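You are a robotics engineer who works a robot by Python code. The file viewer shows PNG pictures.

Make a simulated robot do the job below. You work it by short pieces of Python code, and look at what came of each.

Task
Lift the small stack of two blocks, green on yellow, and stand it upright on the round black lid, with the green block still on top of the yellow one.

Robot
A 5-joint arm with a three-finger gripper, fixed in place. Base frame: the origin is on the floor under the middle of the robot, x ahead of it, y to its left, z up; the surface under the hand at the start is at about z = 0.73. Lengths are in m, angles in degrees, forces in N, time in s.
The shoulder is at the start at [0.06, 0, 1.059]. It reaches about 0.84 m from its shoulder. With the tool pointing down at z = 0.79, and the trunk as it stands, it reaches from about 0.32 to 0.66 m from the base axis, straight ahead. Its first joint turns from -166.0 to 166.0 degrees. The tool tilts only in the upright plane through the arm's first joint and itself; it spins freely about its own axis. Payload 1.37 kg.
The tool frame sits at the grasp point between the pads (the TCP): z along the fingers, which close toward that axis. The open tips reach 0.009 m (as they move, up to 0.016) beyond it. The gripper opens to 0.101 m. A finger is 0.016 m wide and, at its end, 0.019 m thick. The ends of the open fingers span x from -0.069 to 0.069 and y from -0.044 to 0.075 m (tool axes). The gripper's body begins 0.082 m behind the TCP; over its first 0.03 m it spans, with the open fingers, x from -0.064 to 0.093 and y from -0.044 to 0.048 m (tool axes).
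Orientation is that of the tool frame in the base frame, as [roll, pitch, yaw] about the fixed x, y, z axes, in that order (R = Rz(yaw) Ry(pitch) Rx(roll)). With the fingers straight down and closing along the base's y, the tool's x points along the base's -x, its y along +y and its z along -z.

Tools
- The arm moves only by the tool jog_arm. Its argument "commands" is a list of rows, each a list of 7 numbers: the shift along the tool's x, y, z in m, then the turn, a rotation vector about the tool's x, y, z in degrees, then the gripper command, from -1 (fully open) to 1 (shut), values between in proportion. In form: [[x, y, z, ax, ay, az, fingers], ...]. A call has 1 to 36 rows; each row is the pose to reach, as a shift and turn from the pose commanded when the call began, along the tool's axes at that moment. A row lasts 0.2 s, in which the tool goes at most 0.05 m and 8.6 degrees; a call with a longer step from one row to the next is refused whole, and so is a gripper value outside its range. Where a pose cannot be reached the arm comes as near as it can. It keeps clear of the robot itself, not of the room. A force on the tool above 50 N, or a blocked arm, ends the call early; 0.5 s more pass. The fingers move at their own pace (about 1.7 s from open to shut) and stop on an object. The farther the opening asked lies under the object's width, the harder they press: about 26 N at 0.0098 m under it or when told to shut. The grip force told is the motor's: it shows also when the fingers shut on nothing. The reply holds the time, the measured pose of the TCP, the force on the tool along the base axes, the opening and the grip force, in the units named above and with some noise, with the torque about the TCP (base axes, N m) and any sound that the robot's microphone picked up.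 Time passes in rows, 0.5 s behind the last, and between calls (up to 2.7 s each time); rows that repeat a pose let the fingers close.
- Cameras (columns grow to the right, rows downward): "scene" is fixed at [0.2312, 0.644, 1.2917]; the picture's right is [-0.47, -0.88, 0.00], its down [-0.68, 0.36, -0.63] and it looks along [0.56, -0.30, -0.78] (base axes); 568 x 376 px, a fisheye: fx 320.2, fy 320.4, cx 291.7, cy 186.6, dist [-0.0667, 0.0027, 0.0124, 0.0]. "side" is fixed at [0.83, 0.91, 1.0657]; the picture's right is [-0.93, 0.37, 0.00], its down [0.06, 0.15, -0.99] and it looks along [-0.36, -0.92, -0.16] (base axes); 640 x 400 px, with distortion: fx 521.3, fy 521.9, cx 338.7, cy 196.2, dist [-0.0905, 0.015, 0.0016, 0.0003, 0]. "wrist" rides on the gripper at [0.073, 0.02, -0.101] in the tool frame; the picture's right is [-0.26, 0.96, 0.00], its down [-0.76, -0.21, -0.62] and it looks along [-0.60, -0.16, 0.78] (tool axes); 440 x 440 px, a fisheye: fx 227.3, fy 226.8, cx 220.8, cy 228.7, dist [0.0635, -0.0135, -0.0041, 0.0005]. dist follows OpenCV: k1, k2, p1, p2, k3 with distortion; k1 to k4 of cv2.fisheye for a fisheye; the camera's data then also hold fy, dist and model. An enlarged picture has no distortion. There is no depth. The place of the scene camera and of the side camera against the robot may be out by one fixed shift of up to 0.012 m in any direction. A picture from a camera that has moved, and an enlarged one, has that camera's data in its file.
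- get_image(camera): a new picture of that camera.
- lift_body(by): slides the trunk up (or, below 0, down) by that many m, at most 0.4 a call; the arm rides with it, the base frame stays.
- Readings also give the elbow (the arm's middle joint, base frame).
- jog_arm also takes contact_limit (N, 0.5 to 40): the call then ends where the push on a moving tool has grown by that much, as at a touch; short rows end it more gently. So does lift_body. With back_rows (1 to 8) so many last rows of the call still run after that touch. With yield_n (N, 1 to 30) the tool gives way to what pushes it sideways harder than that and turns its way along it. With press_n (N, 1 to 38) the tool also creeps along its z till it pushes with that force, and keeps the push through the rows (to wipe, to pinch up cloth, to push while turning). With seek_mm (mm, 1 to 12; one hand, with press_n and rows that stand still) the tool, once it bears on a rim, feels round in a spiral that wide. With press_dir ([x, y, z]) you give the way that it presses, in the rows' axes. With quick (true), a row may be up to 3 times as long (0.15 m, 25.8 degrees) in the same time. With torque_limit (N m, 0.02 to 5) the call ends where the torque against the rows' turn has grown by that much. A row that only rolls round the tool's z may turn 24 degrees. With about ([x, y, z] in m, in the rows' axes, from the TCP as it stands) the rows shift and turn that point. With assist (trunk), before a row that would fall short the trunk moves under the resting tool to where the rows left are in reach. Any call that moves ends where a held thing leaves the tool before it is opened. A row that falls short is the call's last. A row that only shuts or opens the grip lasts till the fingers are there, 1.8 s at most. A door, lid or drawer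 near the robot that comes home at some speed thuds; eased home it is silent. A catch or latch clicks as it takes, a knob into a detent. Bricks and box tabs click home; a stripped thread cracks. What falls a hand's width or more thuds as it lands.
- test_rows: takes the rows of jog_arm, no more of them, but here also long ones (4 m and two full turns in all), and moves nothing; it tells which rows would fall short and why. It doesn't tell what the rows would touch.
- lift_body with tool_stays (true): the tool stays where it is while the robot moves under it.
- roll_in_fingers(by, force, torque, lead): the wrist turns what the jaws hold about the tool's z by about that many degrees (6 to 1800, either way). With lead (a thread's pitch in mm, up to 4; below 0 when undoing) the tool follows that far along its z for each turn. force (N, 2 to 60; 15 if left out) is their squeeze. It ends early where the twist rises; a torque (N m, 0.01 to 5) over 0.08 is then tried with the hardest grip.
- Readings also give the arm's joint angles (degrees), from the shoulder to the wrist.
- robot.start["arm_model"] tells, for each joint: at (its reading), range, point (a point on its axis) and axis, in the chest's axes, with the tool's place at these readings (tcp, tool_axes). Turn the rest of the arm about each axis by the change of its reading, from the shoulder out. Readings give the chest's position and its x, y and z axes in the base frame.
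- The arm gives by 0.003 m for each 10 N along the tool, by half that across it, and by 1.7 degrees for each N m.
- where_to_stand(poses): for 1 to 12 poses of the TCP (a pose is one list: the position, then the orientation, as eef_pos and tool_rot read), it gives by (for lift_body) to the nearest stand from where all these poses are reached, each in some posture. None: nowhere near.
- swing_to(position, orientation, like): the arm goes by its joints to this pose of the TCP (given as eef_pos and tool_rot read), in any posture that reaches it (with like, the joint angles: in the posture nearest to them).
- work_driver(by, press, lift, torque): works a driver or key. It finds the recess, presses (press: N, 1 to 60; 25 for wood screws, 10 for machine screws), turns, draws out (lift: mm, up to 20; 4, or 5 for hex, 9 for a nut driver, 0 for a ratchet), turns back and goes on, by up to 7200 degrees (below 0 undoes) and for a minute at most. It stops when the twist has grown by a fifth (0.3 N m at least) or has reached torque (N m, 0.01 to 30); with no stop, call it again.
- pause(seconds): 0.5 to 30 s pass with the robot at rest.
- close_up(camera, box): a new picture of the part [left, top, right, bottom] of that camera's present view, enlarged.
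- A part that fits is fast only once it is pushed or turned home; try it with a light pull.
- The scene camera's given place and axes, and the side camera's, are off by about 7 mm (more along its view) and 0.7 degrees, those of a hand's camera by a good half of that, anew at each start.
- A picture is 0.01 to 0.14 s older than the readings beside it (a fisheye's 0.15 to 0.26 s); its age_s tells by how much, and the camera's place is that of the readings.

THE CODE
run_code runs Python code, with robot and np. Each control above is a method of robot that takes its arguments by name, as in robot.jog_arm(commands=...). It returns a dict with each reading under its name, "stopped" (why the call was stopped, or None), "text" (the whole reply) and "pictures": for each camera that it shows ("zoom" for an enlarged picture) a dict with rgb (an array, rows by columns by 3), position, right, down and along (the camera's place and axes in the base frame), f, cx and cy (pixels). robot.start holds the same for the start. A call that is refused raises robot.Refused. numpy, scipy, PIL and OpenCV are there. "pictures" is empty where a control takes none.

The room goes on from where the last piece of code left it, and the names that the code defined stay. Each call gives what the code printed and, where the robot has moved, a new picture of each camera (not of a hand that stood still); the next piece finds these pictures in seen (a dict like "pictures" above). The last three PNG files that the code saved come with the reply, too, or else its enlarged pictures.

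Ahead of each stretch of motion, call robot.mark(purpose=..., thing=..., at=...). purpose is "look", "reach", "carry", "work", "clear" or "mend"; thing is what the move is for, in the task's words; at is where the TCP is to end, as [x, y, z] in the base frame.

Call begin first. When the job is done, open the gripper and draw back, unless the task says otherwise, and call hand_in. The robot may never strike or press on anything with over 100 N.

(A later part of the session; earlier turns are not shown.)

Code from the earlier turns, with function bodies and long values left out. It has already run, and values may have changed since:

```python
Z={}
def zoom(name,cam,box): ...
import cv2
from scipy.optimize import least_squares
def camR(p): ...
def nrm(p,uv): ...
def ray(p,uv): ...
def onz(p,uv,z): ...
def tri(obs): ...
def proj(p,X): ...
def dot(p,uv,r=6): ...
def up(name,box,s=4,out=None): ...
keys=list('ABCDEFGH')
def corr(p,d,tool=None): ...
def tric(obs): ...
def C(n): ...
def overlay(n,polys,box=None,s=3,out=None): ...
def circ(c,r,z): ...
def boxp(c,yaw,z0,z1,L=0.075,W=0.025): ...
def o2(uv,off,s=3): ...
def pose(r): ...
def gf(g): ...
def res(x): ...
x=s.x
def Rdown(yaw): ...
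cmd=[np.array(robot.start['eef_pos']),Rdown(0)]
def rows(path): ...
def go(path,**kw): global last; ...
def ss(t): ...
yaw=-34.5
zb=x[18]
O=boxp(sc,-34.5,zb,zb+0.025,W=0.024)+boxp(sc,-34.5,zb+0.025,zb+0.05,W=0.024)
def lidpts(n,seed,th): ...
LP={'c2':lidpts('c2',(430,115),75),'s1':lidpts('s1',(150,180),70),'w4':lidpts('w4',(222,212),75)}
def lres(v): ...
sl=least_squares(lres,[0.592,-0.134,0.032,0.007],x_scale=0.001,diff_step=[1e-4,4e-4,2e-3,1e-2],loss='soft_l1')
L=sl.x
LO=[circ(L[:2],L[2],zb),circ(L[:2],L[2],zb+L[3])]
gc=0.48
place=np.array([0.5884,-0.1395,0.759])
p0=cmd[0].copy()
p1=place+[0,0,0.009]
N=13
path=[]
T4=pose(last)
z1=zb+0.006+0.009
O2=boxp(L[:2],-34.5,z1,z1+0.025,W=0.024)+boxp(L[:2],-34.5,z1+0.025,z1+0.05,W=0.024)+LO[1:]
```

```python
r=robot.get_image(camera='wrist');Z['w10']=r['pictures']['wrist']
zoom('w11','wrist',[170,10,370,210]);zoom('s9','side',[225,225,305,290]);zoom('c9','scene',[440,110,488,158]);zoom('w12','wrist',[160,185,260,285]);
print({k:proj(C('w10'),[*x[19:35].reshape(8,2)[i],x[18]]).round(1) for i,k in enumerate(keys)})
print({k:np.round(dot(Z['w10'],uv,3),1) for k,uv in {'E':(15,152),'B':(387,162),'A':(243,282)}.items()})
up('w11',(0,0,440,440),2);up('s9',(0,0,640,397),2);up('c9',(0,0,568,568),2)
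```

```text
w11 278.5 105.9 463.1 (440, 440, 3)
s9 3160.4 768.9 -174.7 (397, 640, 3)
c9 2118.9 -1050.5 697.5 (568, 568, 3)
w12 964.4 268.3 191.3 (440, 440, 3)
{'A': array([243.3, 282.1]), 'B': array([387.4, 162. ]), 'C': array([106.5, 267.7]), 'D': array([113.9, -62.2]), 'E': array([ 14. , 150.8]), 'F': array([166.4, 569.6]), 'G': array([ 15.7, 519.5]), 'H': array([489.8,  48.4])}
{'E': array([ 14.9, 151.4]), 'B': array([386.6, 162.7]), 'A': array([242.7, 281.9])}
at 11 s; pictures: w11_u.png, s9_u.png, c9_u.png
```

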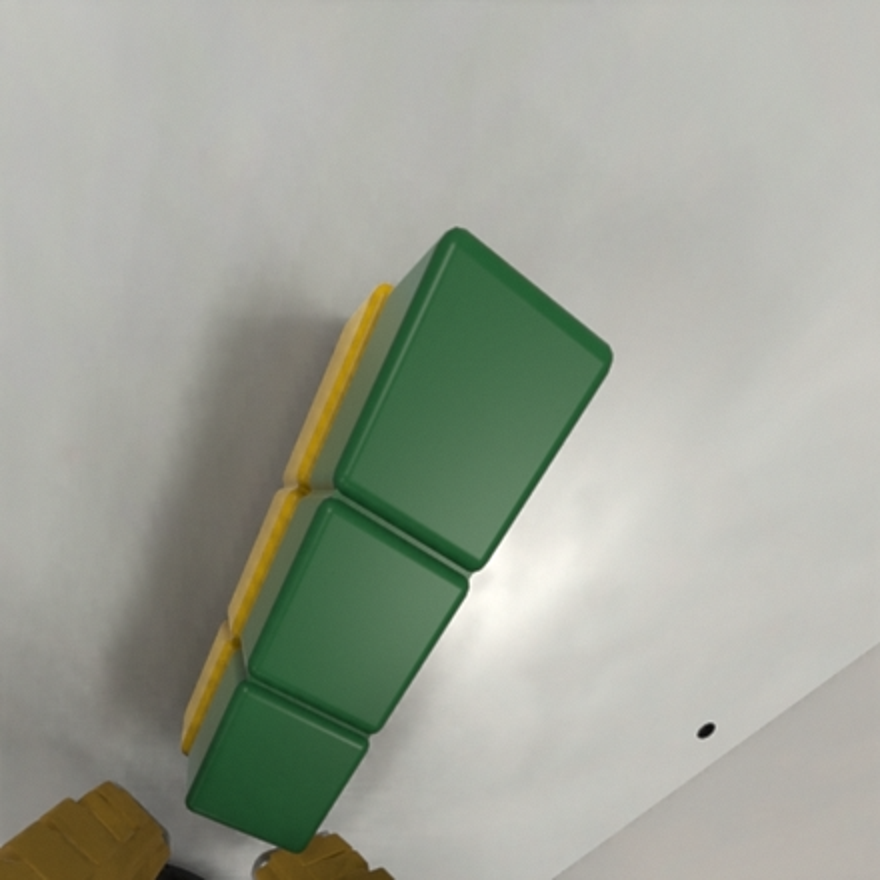

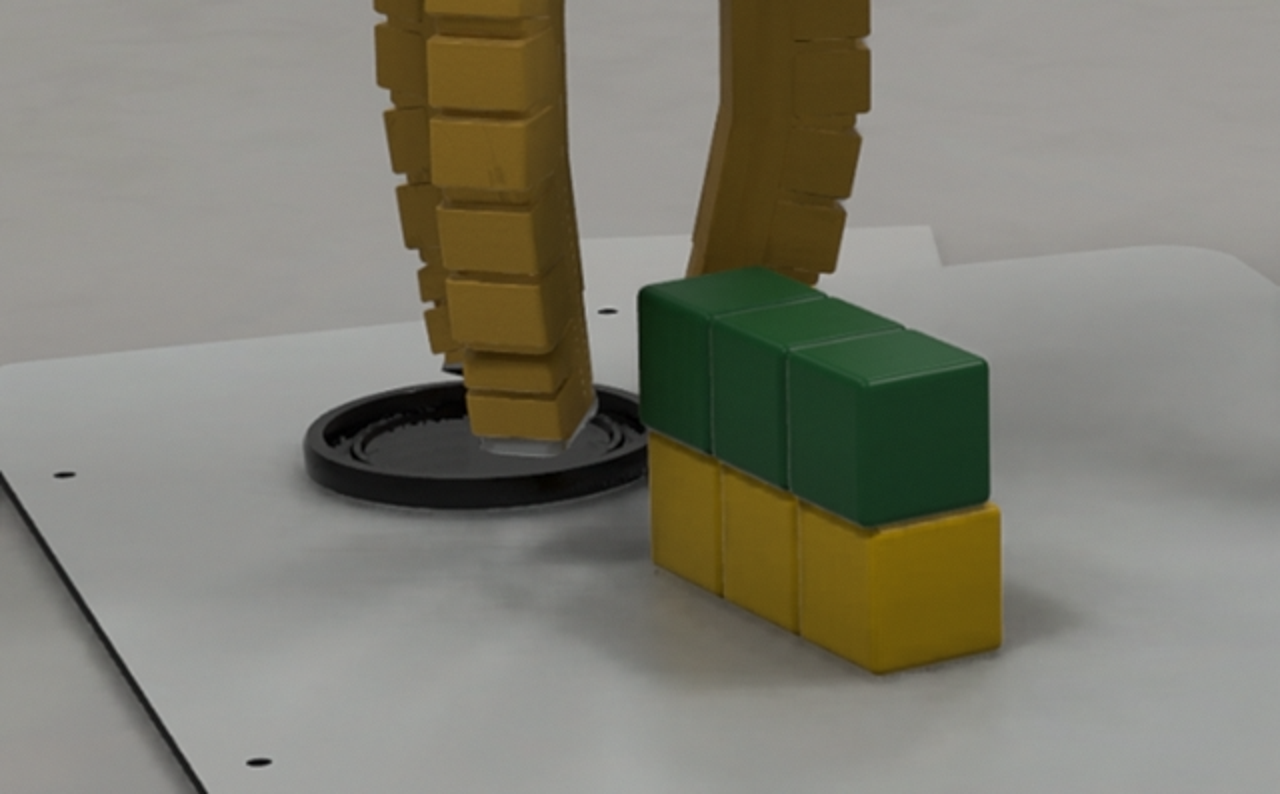

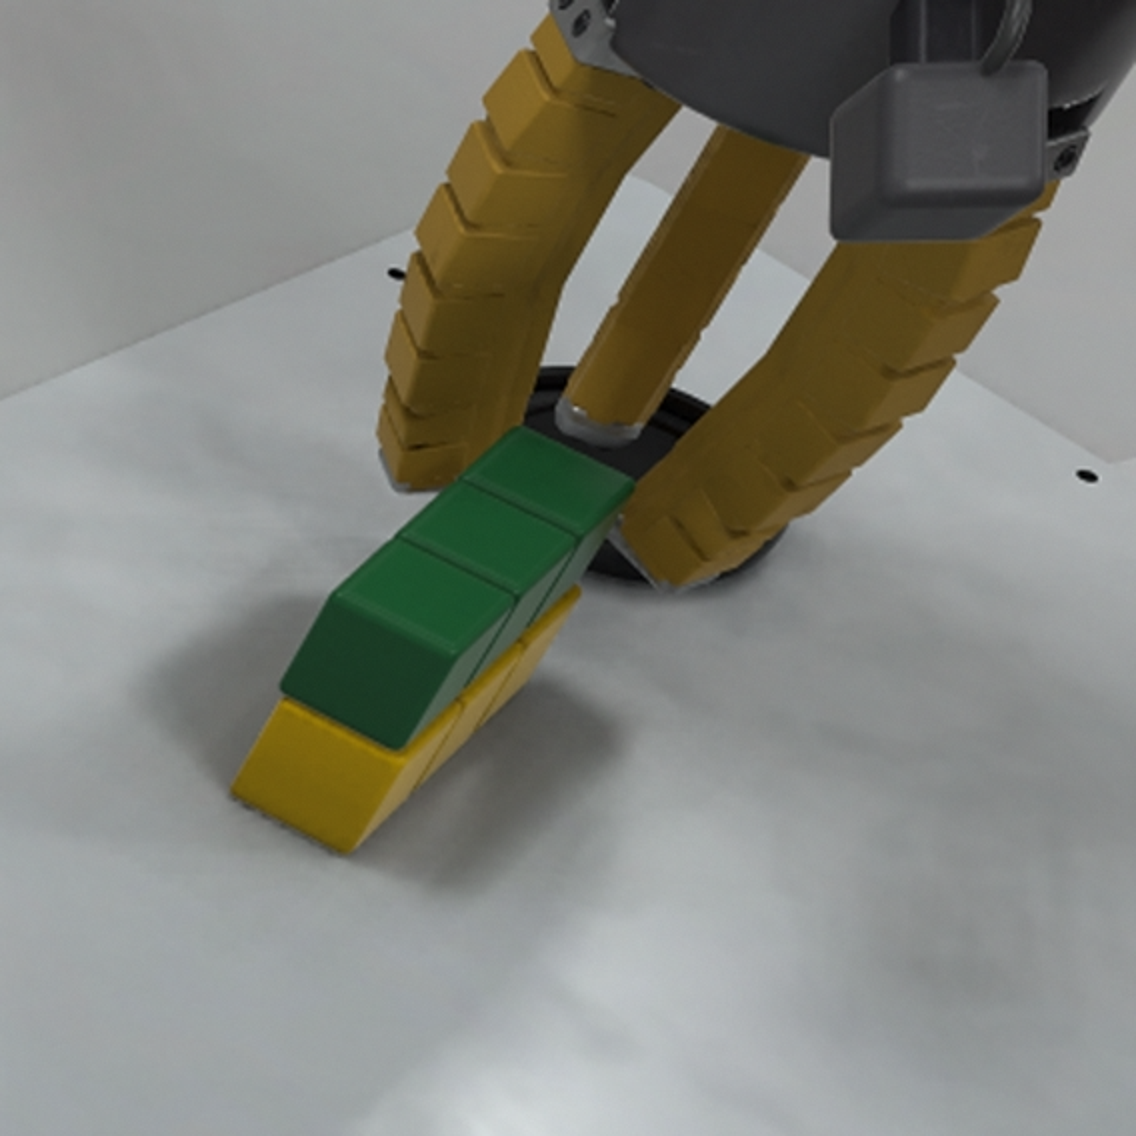

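```python
def u2(uv): return (np.array(uv)+0.5)/2-0.5
pts={'yb near R':[('s9',(1002,648)),('c9',(352,856))],'yb near L':[('s9',(876,677)),('c9',(229,794))],
'gt near L':[('s9',(864,380)),('c9',(333,592)),('w11',(618,350))],'gt near R':[('s9',(990,358)),('c9',(453,655)),('w11',(455,220))],
'gt far L':[('s9',(637,287)),('c9',(520,424)),('w11',(303,858))],'gt far R':[('s9',(758,264)),('c9',(638,482)),('w11',(183,806))]}
for k,o in pts.items(): print(k,tric([(n,u2(uv)) for n,uv in o]),[onz(C(n),u2(uv),zb+(0.05 if k[0]=='g' else 0)) for n,uv in o])
print('yb far L',onz(C('s9'),u2((653,568)),zb))
lp=[onz(C('s9'),u2(uv),zb+0.006) for uv in[(304,441),(478,478),(500,379)]]+[onz(C('c9'),u2(uv),zb+0.006) for uv in[(570,366),(700,398)]]+[onz(C('w9'),u2(uv),zb+0.006) for uv in[(446,565),(280,680),(390,660),(222,668)]]
lp=np.array(lp);print(lp)
sl=least_squares(lambda v:np.linalg.norm(lp[:,:2]-v,axis=1)-0.0322,[0.6,-0.17],loss='soft_l1',f_scale=0.001);L2=sl.x;print(L2,sl.fun,np.linalg.norm(L2-L[:2]))
up('w7',(0,0,440,440),2);up('w8',(0,0,440,440),2);up('s7',(200,100,460,300),4)
```

```text
yb near R (array([ 0.5425, -0.0468,  0.7321]), [0.0001, 0.0001]) [array([ 0.5427, -0.0459,  0.7323]), array([ 0.5424, -0.0466,  0.7323])]
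yb near L (array([ 0.5659, -0.039 ,  0.7323]), [0.0, 0.0]) [array([ 0.5659, -0.0391,  0.7323]), array([ 0.5658, -0.0389,  0.7323])]
gt near L (array([ 0.5674, -0.0386,  0.7817]), [0.0004, 0.0004, 0.0003]) [array([ 0.5674, -0.0377,  0.7823]), array([ 0.567 , -0.0372,  0.7823]), array([ 0.5673, -0.0392,  0.7823])]
gt near R (array([ 0.5448, -0.0449,  0.7814]), [0.0006, 0.0005, 0.0004]) [array([ 0.545 , -0.0429,  0.7823]), array([ 0.5443, -0.0429,  0.7823]), array([ 0.545 , -0.0456,  0.7823])]
gt far L (array([ 0.5874, -0.1096,  0.7816]), [0.0003, 0.0006, 0.0008]) [array([ 0.5879, -0.1065,  0.7823]), array([ 0.5862, -0.1082,  0.7823]), array([ 0.588 , -0.1095,  0.7823])]
gt far R (array([ 0.5644, -0.1159,  0.7814]), [0.0004, 0.0003, 0.0001]) [array([ 0.5651, -0.1138,  0.7823]), array([ 0.5636, -0.114 ,  0.7823]), array([ 0.564 , -0.1156,  0.7823])]
yb far L [ 0.5857 -0.1085  0.7323]
[[ 0.6306 -0.1852  0.7383]
 [ 0.6065 -0.1516  0.7383]
 [ 0.5894 -0.2123  0.7383]
 [ 0.6258 -0.1985  0.7383]
 [ 0.6057 -0.214   0.7383]
 [ 0.6213 -0.1593  0.7383]
 [ 0.6152 -0.2089  0.7383]
 [ 0.6303 -0.1879  0.7383]
 [ 0.6029 -0.214   0.7383]]
[ 0.5985 -0.1821] [ 0.0001 -0.0007 -0.0006 -0.0003  0.0006  0.0001 -0.0005  0.0002  0.    ] 0.04821476202323423
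at 11 s; pictures: w7_u.png, w8_u.png, s7_u.png
```

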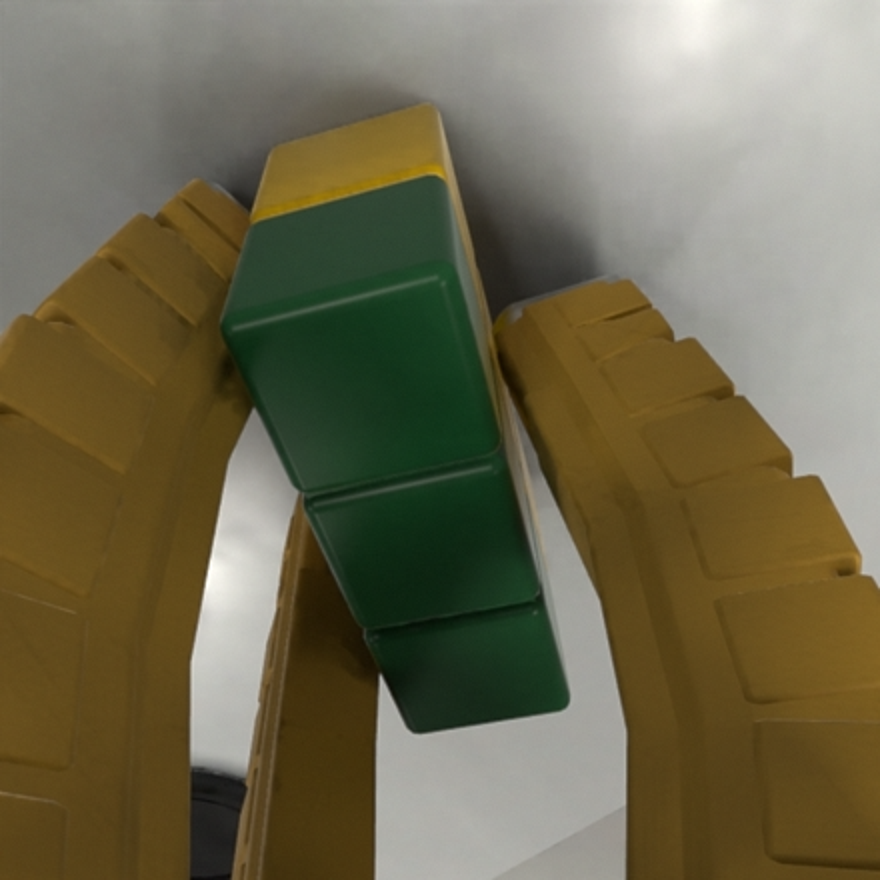

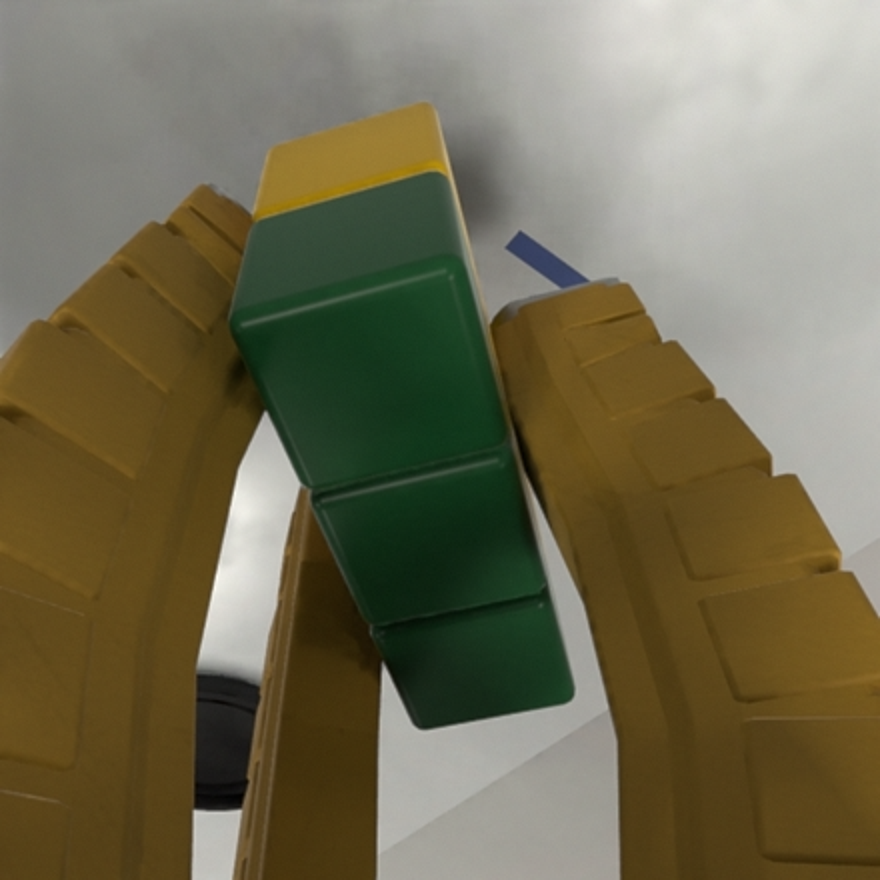

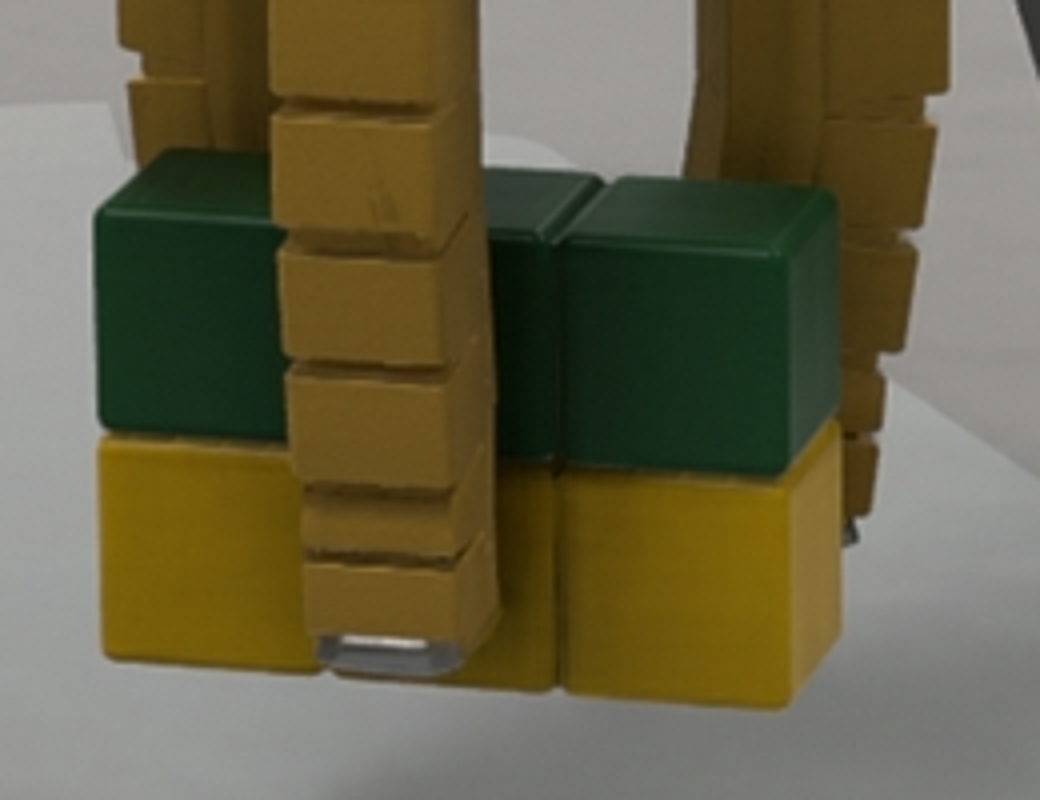

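```python
t,R=T4
for k,o in {'tip outer L':[('s9',(481,447)),('c9',(380,455))],'tip outer R':[('s9',(562,456)),('c9',(395,490))],'near tip outer':[('c9',(672,594)),('w11',(110,782))],'near tip inner':[('c9',(613,525)),('w11',(168,845))],'single inner':[('s9',(597,410)),('w11',(256,862))]}.items():
    X,e=tric([(n,u2(uv)) for n,uv in o]);q=R.T@(X-t);print(k,X,e,q,np.hypot(*q[:2]))
overlay('s1',[circ(L[:2],0.029,zb+0.006),circ(L[:2],0.029,zb+0.0015),circ(L[:2],0.023,zb+0.0025)],(40,120,270,240),4)
sc2=np.array([0.5645,-0.0785]);yaw2=-74.2
O3=boxp(sc2,yaw2,zb,zb+0.025,L=0.0745,W=0.024)+[circ(L2,0.0322,zb+0.006)]
overlay('c9',O3,(80,150,430,450),3);overlay('s9',O3,(130,110,530,360),3)
```

```text
tip outer L [ 0.6125 -0.1179  0.7536] [0.0004, 0.0004] [-0.0069  0.0333  0.0146] 0.03397874774228007
tip outer R [ 0.6013 -0.1089  0.7544] [0.0009, 0.0009] [0.0074 0.0343 0.0139] 0.03513463688759653
near tip outer [ 0.5551 -0.133   0.7543] [0.0004, 0.0004] [ 0.0318 -0.0117  0.0141] 0.03392396671767213
near tip inner [ 0.5737 -0.1363  0.7569] [0.0007, 0.0007] [ 0.0147 -0.0039  0.0114] 0.015157861648084088
single inner [ 0.5922 -0.1254  0.757 ] [0.0014, 0.0014] [0.0056 0.0156 0.0113] 0.01655395690521807
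at 11 s; pictures: s1_o.png, c9_o.png, s9_o.png
```

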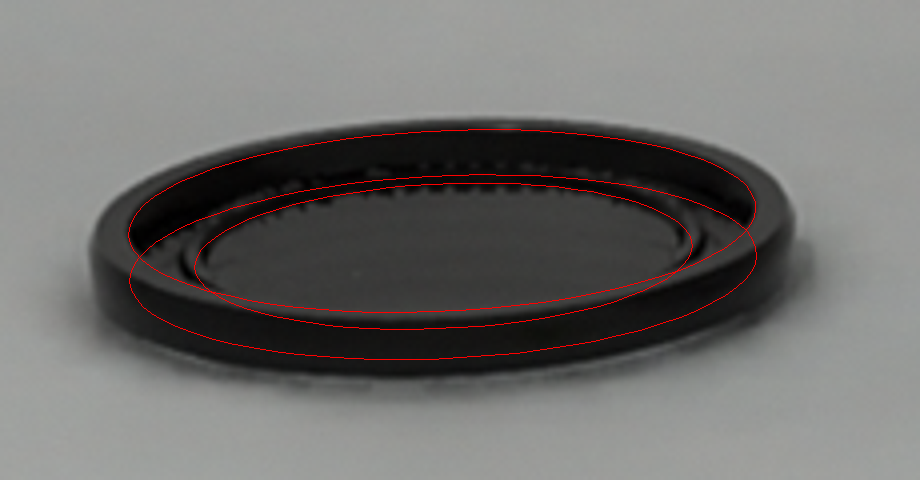

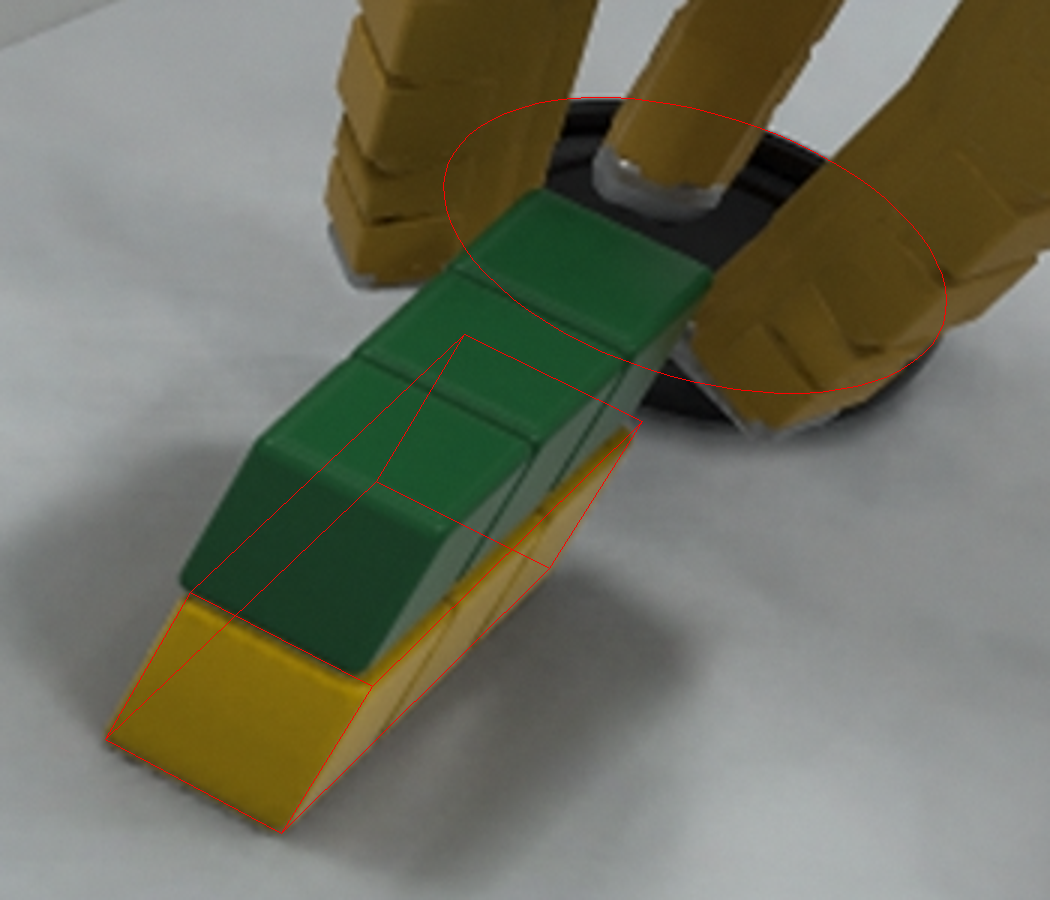

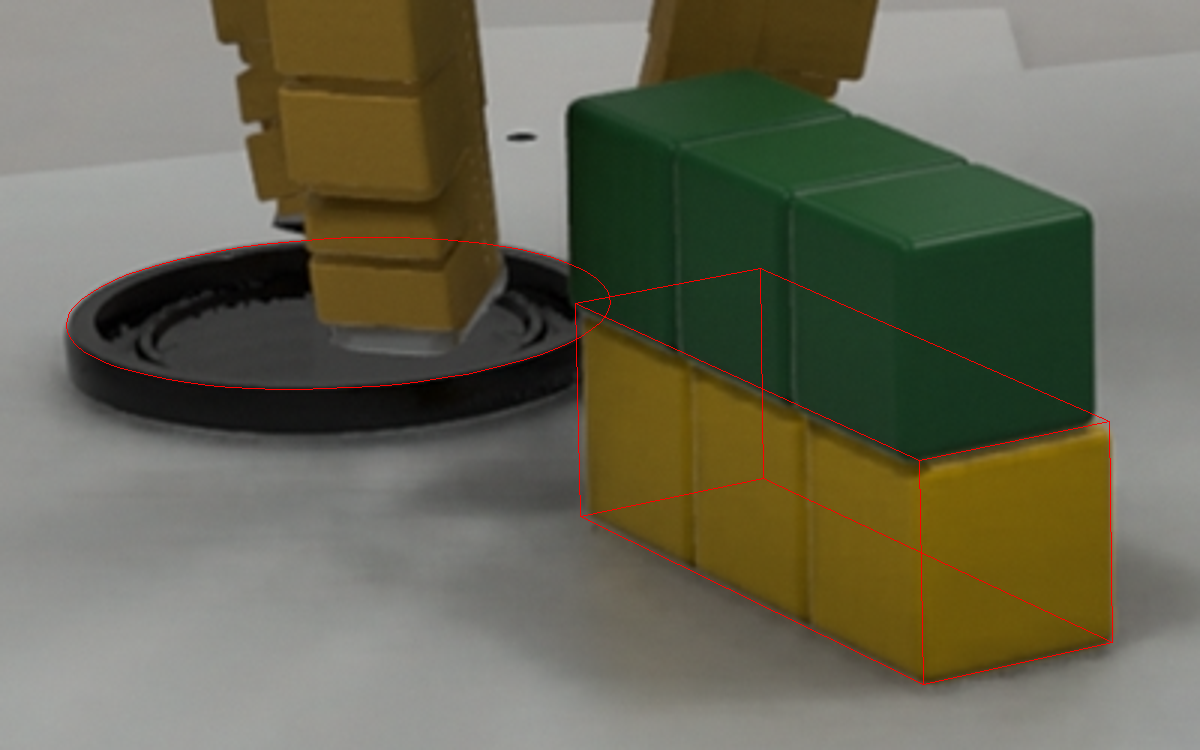

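```python
cmd[0]=np.array([0.5881,-0.1408,0.7683]);cmd[1]=Rdown(-34.5)
robot.mark(purpose='mend',thing='round black lid',at=[0.5985,-0.181,0.749])
p0=cmd[0].copy();p1=np.array([0.5985,-0.1805,0.755]);N=5;path=[]
for i in range(1,N+1):
    t=i/N;a=ss(t/0.9);b=ss((t-0.2)/0.8)
    path.append((np.r_[p0[:2]+(p1-p0)[:2]*a,p0[2]+(p1-p0)[2]*b],Rdown(yaw),0.86))
go(path);T5=pose(last)
zoom('w13','wrist',[150,130,300,280]);zoom('s10','side',[215,225,295,285]);zoom('c10','scene',[440,103,488,151]);
```

```text
time_s: 12.5
eef_pos: [0.5993, -0.1813, 0.7547]
tool_rot: [-179.9, -0.2, 145.5]
contact_force: [0.2, -1.4, -0.2]
torque: [-0.02, 0.01, -0.02]
grip_width: 0.0076
gripper_force: 4.4
joint angles: [18.6, 74.5, 0.0, 51.1, 0.0, 54.6, 15.8]
elbow: [0.3765, -0.1053, 1.1165]
joints allow a turn about the tool's z of: [150.0, -180.0]
trunk travel left (down, up): [-0.458, 0.132]
chest position: [-0.0001, -0.0003, 1.0579]
chest axes: [[1.0, 0.0, -0.0005], [0.0, 1.0, -0.0002], [0.0005, 0.0002, 1.0]]
w13 611.6 206.6 292.9 (440, 440, 3)
s10 3419.8 871.9 -189.1 (397, 640, 3)
c10 2118.9 -1056.2 753.3 (568, 568, 3)
at 13 s; pictures: scene, wrist, side, w13.png, s10.png, c10.png
```

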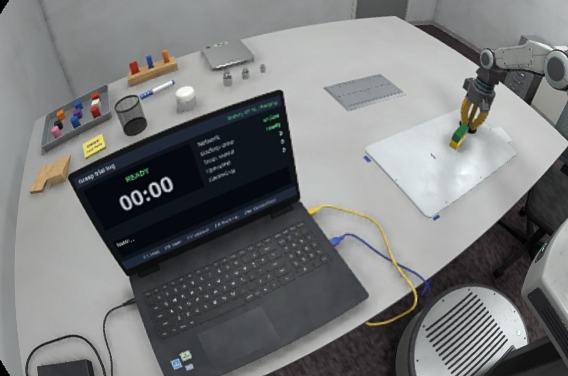

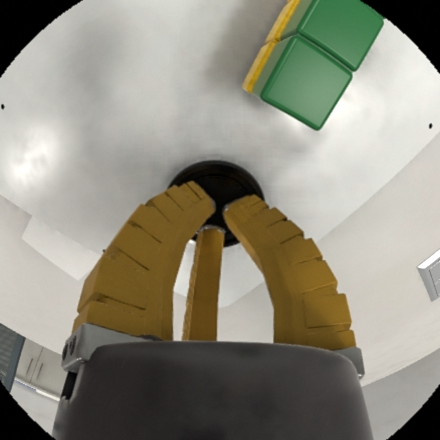

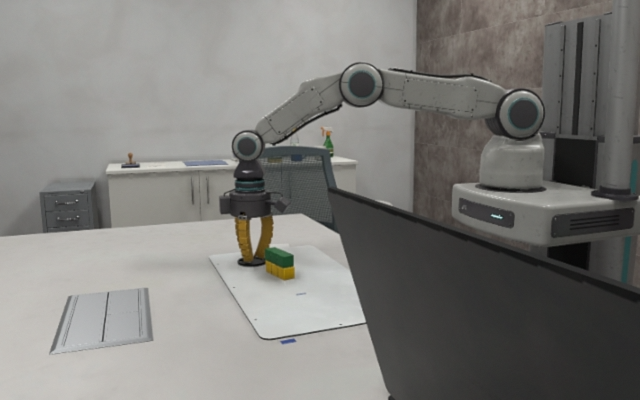

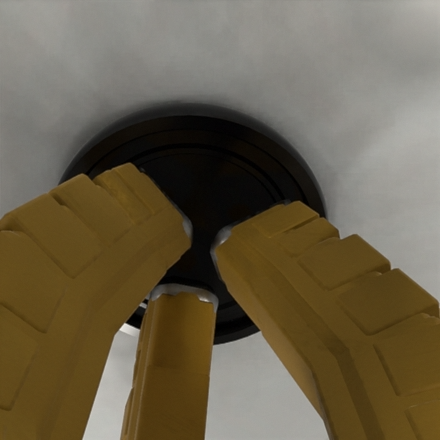

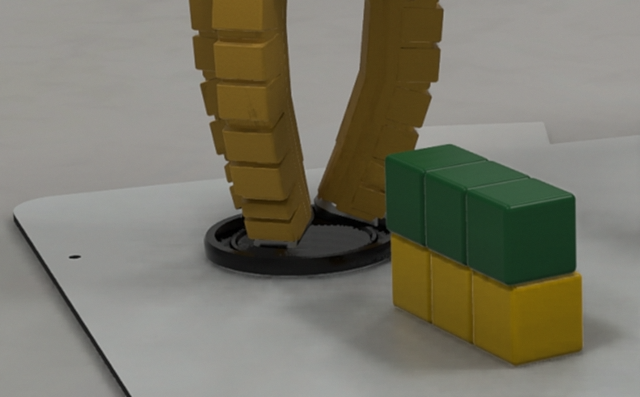

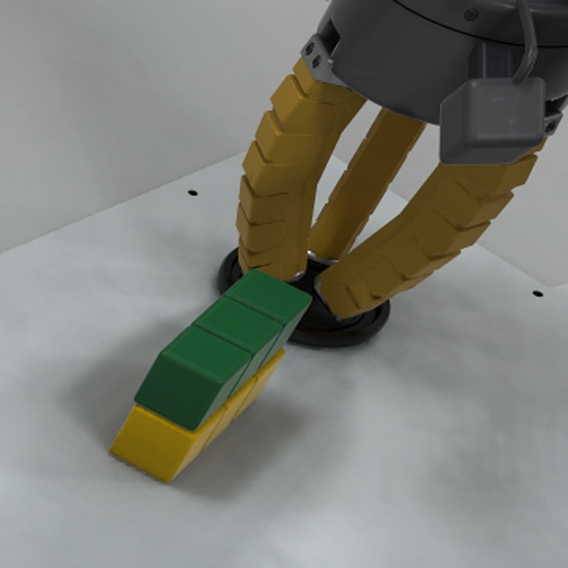

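```python
t,R=T5
for k,o in {'single outer R':[('s10',(294,247)),('w13',(299,200))],'near tip outer':[('c10',(341,321)),('w13',(130,162)),('s10',(372,226))],'near tip inner':[('c10',(315,285)),('w13',(192,232)),('s10',(318,203))]}.items():
    X,e=tric(o);q=R.T@(X-t);print(k,X,e,q,np.hypot(*q[:2]))
overlay('s10',[circ(L2,0.029,zb+0.006),circ(L2,0.029,zb+0.002)],(190,160,410,290),5)
```

```text
single outer R [ 0.6077 -0.1552  0.7417] [0.0008, 0.0008] [0.0078 0.0263 0.013 ] 0.02742719115842789
near tip outer [ 0.5759 -0.1735  0.7399] [0.0012, 0.0009, 0.0011] [ 0.0237 -0.0068  0.0149] 0.024608794194807704
near tip inner [ 0.5933 -0.1741  0.748 ] [0.0021, 0.0006, 0.0021] [0.009  0.0025 0.0067] 0.009352924934217683
at 13 s; pictures: s10_o.png
```

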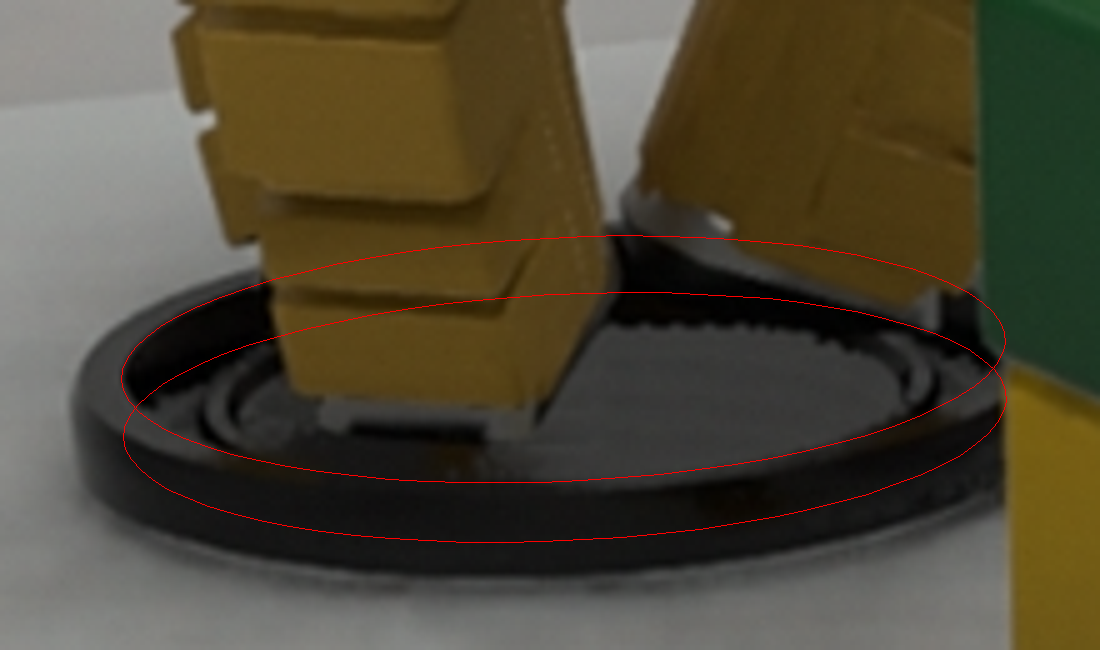

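```python
p0=cmd[0].copy()
path=[(p0+[-0.0004*min(i,2)/2,-0.0008*min(i,2)/2,-dz],Rdown(yaw),0.86) for i,dz in enumerate([0.0015,0.003,0.004,0.005,0.006,0.007,0.008],1)]
go(path,contact_limit=2.5);T6=pose(last)
zoom('s11','side',[215,225,295,285]);
```

```text
time_s: 14.5
eef_pos: [0.6002, -0.1801, 0.7499]
tool_rot: [-180.0, -0.1, 145.7]
contact_force: [0.6, -0.3, 0.9]
torque: [-0.01, 0.01, 0.0]
grip_width: 0.004
gripper_force: 5.0
joint angles: [18.5, 75.1, 0.0, 50.9, 0.0, 54.0, 15.8]
elbow: [0.3782, -0.107, 1.1121]
joints allow a turn about the tool's z of: [150.0, -180.0]
trunk travel left (down, up): [-0.458, 0.132]
chest position: [-0.0002, -0.0003, 1.0579]
chest axes: [[1.0, 0.0, -0.0004], [0.0, 1.0, -0.0002], [0.0004, 0.0002, 1.0]]
stopped in row 7: the force on the tool changed by as much as was asked; the commanded pose now lies on the row's line, as far along as the tool got
s11 3419.8 871.9 -189.1 (397, 640, 3)
at 15 s; pictures: scene, wrist, side, s11.png
```

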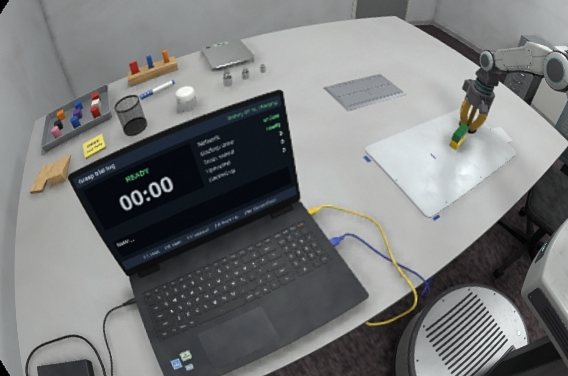

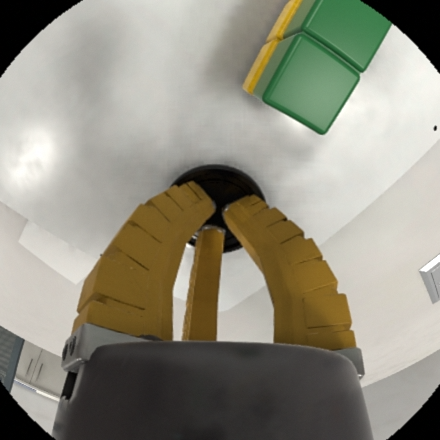

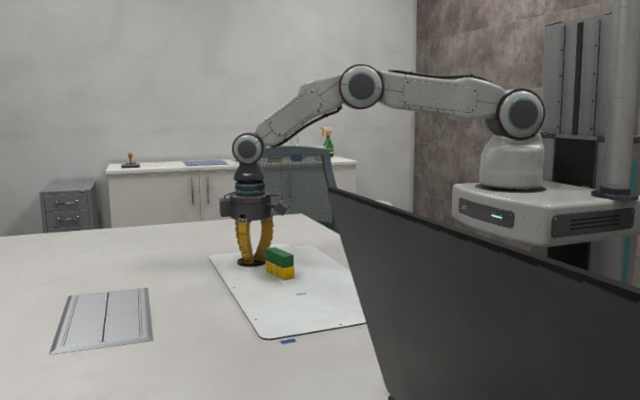

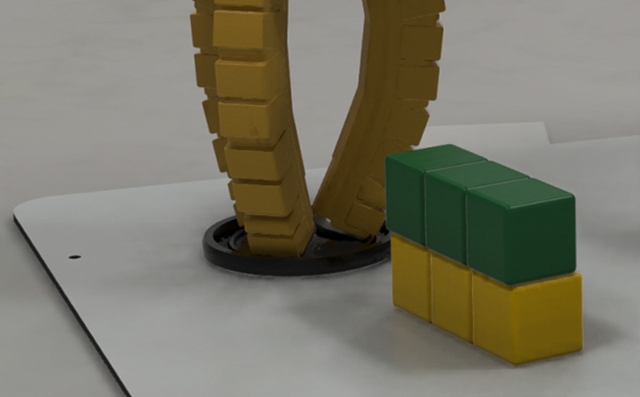

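```python
cmd[0]=np.array([0.5985,-0.1810,0.7494])
p0=cmd[0].copy();p1=np.array([0.5970,-0.1500,0.7494]);N=6
robot.mark(purpose='mend',thing='round black lid',at=[float(v) for v in p1])
go([(p0+(p1-p0)*ss(i/N),Rdown(yaw),0.86) for i in range(1,N+1)],contact_limit=12);T7=pose(last)
zoom('w14','wrist',[140,60,340,260]);zoom('s12','side',[215,225,305,290]);zoom('c12','scene',[440,108,488,156]);
```

```text
time_s: 16.4
eef_pos: [0.5965, -0.1494, 0.7505]
tool_rot: [-180.0, 0.0, 145.7]
contact_force: [-0.2, 0.2, 1.1]
torque: [-0.02, 0.0, 0.0]
grip_width: 0.007
gripper_force: 4.9
joint angles: [15.6, 72.6, 0.0, 57.0, 0.0, 50.4, 18.8]
elbow: [0.3805, -0.0885, 1.1253]
joints allow a turn about the tool's z of: [150.0, -190.0]
trunk travel left (down, up): [-0.458, 0.132]
chest position: [-0.0001, -0.0002, 1.0579]
chest axes: [[1.0, 0.0, -0.0005], [0.0, 1.0, -0.0003], [0.0005, 0.0003, 1.0]]
w14 388.5 171.3 381.0 (440, 440, 3)
s12 3156.0 799.3 -174.4 (397, 640, 3)
c12 2118.9 -1051.5 713.1 (568, 568, 3)
at 16 s; pictures: scene, wrist, side, w14.png, s12.png, c12.png
```

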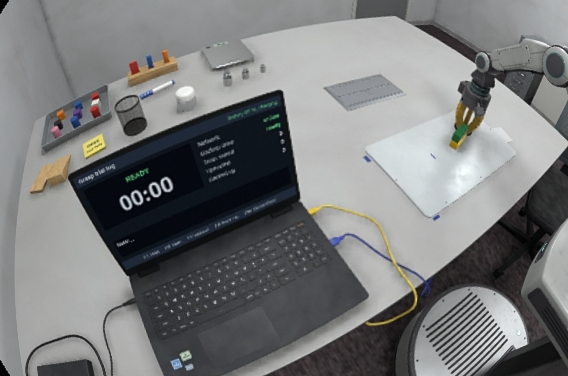

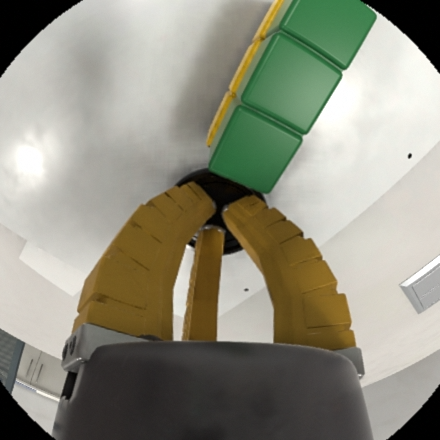

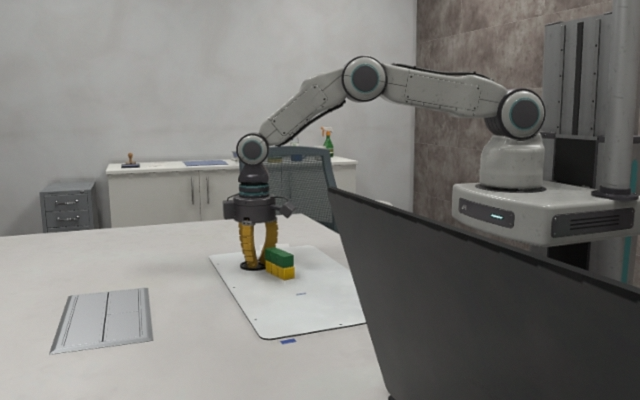

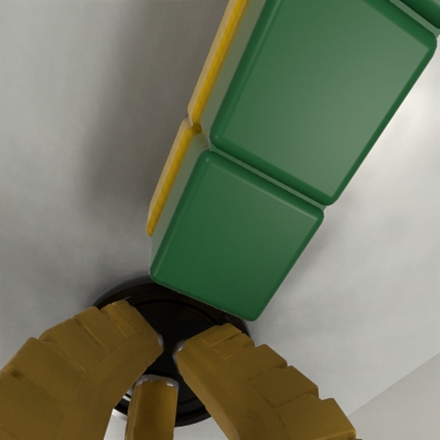

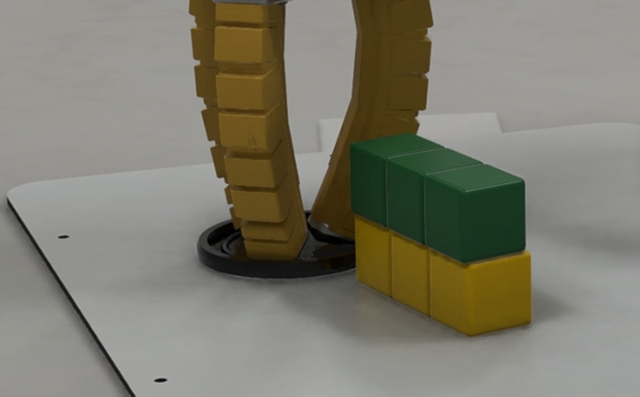

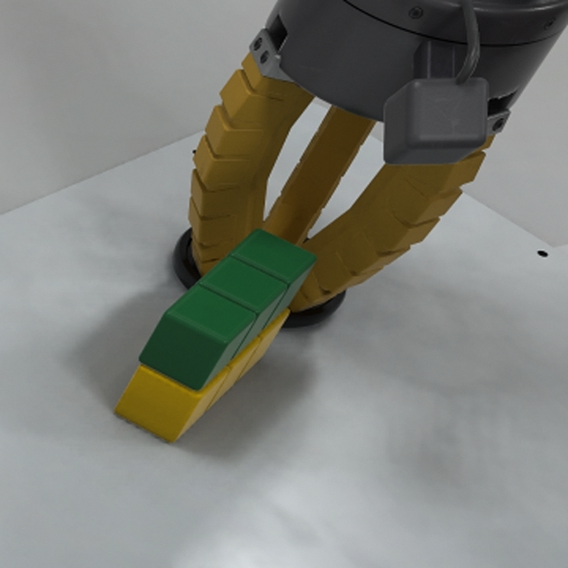

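```python
ty2=Rdown(yaw2)[:2,1]
g2=np.r_[sc2-0.0068*ty2,0.752]
robot.mark(purpose='mend',thing='stack of two blocks',at=[float(v) for v in g2])
p0=cmd[0].copy();p1=np.r_[g2[:2],0.810];N=13;path=[]
for i in range(1,N+1):
    b=ss(i/6);a=ss((i-4.5)/8.5);c=np.clip((i-3)/7,0,1)
    path.append((np.r_[p0[:2]+(p1-p0)[:2]*a,p0[2]+(p1-p0)[2]*b],Rdown(yaw+(yaw2-yaw)*a),0.86+(-0.5-0.86)*c))
go(path);T8=pose(last)
zoom('w15','wrist',[150,105,310,290]);zoom('s13','side',[225,215,315,290]);zoom('c13','scene',[440,108,488,156]);
O3=boxp(sc2,yaw2,zb,zb+0.025,L=0.0745,W=0.024)+boxp(sc2+0.0018*ty2,yaw2,zb+0.025,zb+0.0495,L=0.0745,W=0.024)+[circ((0.597,-0.152),0.0322,zb+0.006)]
overlay('w15',O3,None,2);overlay('s13',O3,None,2);overlay('c13',O3,None,2)
```

```text
time_s: 17.2
eef_pos: [0.5972, -0.1497, 0.7698]
tool_rot: [-180.0, 0.0, 145.7]
contact_force: [0.1, -0.2, 0.3]
torque: [0.02, 0.01, -0.02]
grip_width: 0.007
gripper_force: 4.8
joint angles: [15.6, 70.0, 0.0, 58.4, 0.0, 51.6, 18.8]
elbow: [0.376, -0.0901, 1.1424]
joints allow a turn about the tool's z of: [150.0, -190.0]
trunk travel left (down, up): [-0.458, 0.132]
chest position: [-0.0002, -0.0002, 1.0579]
chest axes: [[1.0, 0.0, -0.0004], [0.0, 1.0, -0.0003], [0.0004, 0.0003, 1.0]]
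stopped in row 3: the held thing left the tool; the commanded pose is now the measured one
w15 481.9 195.8 300.8 (440, 440, 3)
s13 2740.7 683.3 -98.8 (397, 640, 3)
c13 2118.9 -1051.5 713.1 (568, 568, 3)
at 17 s; pictures: scene, wrist, side, w15_o.png, s13_o.png, c13_o.png
```

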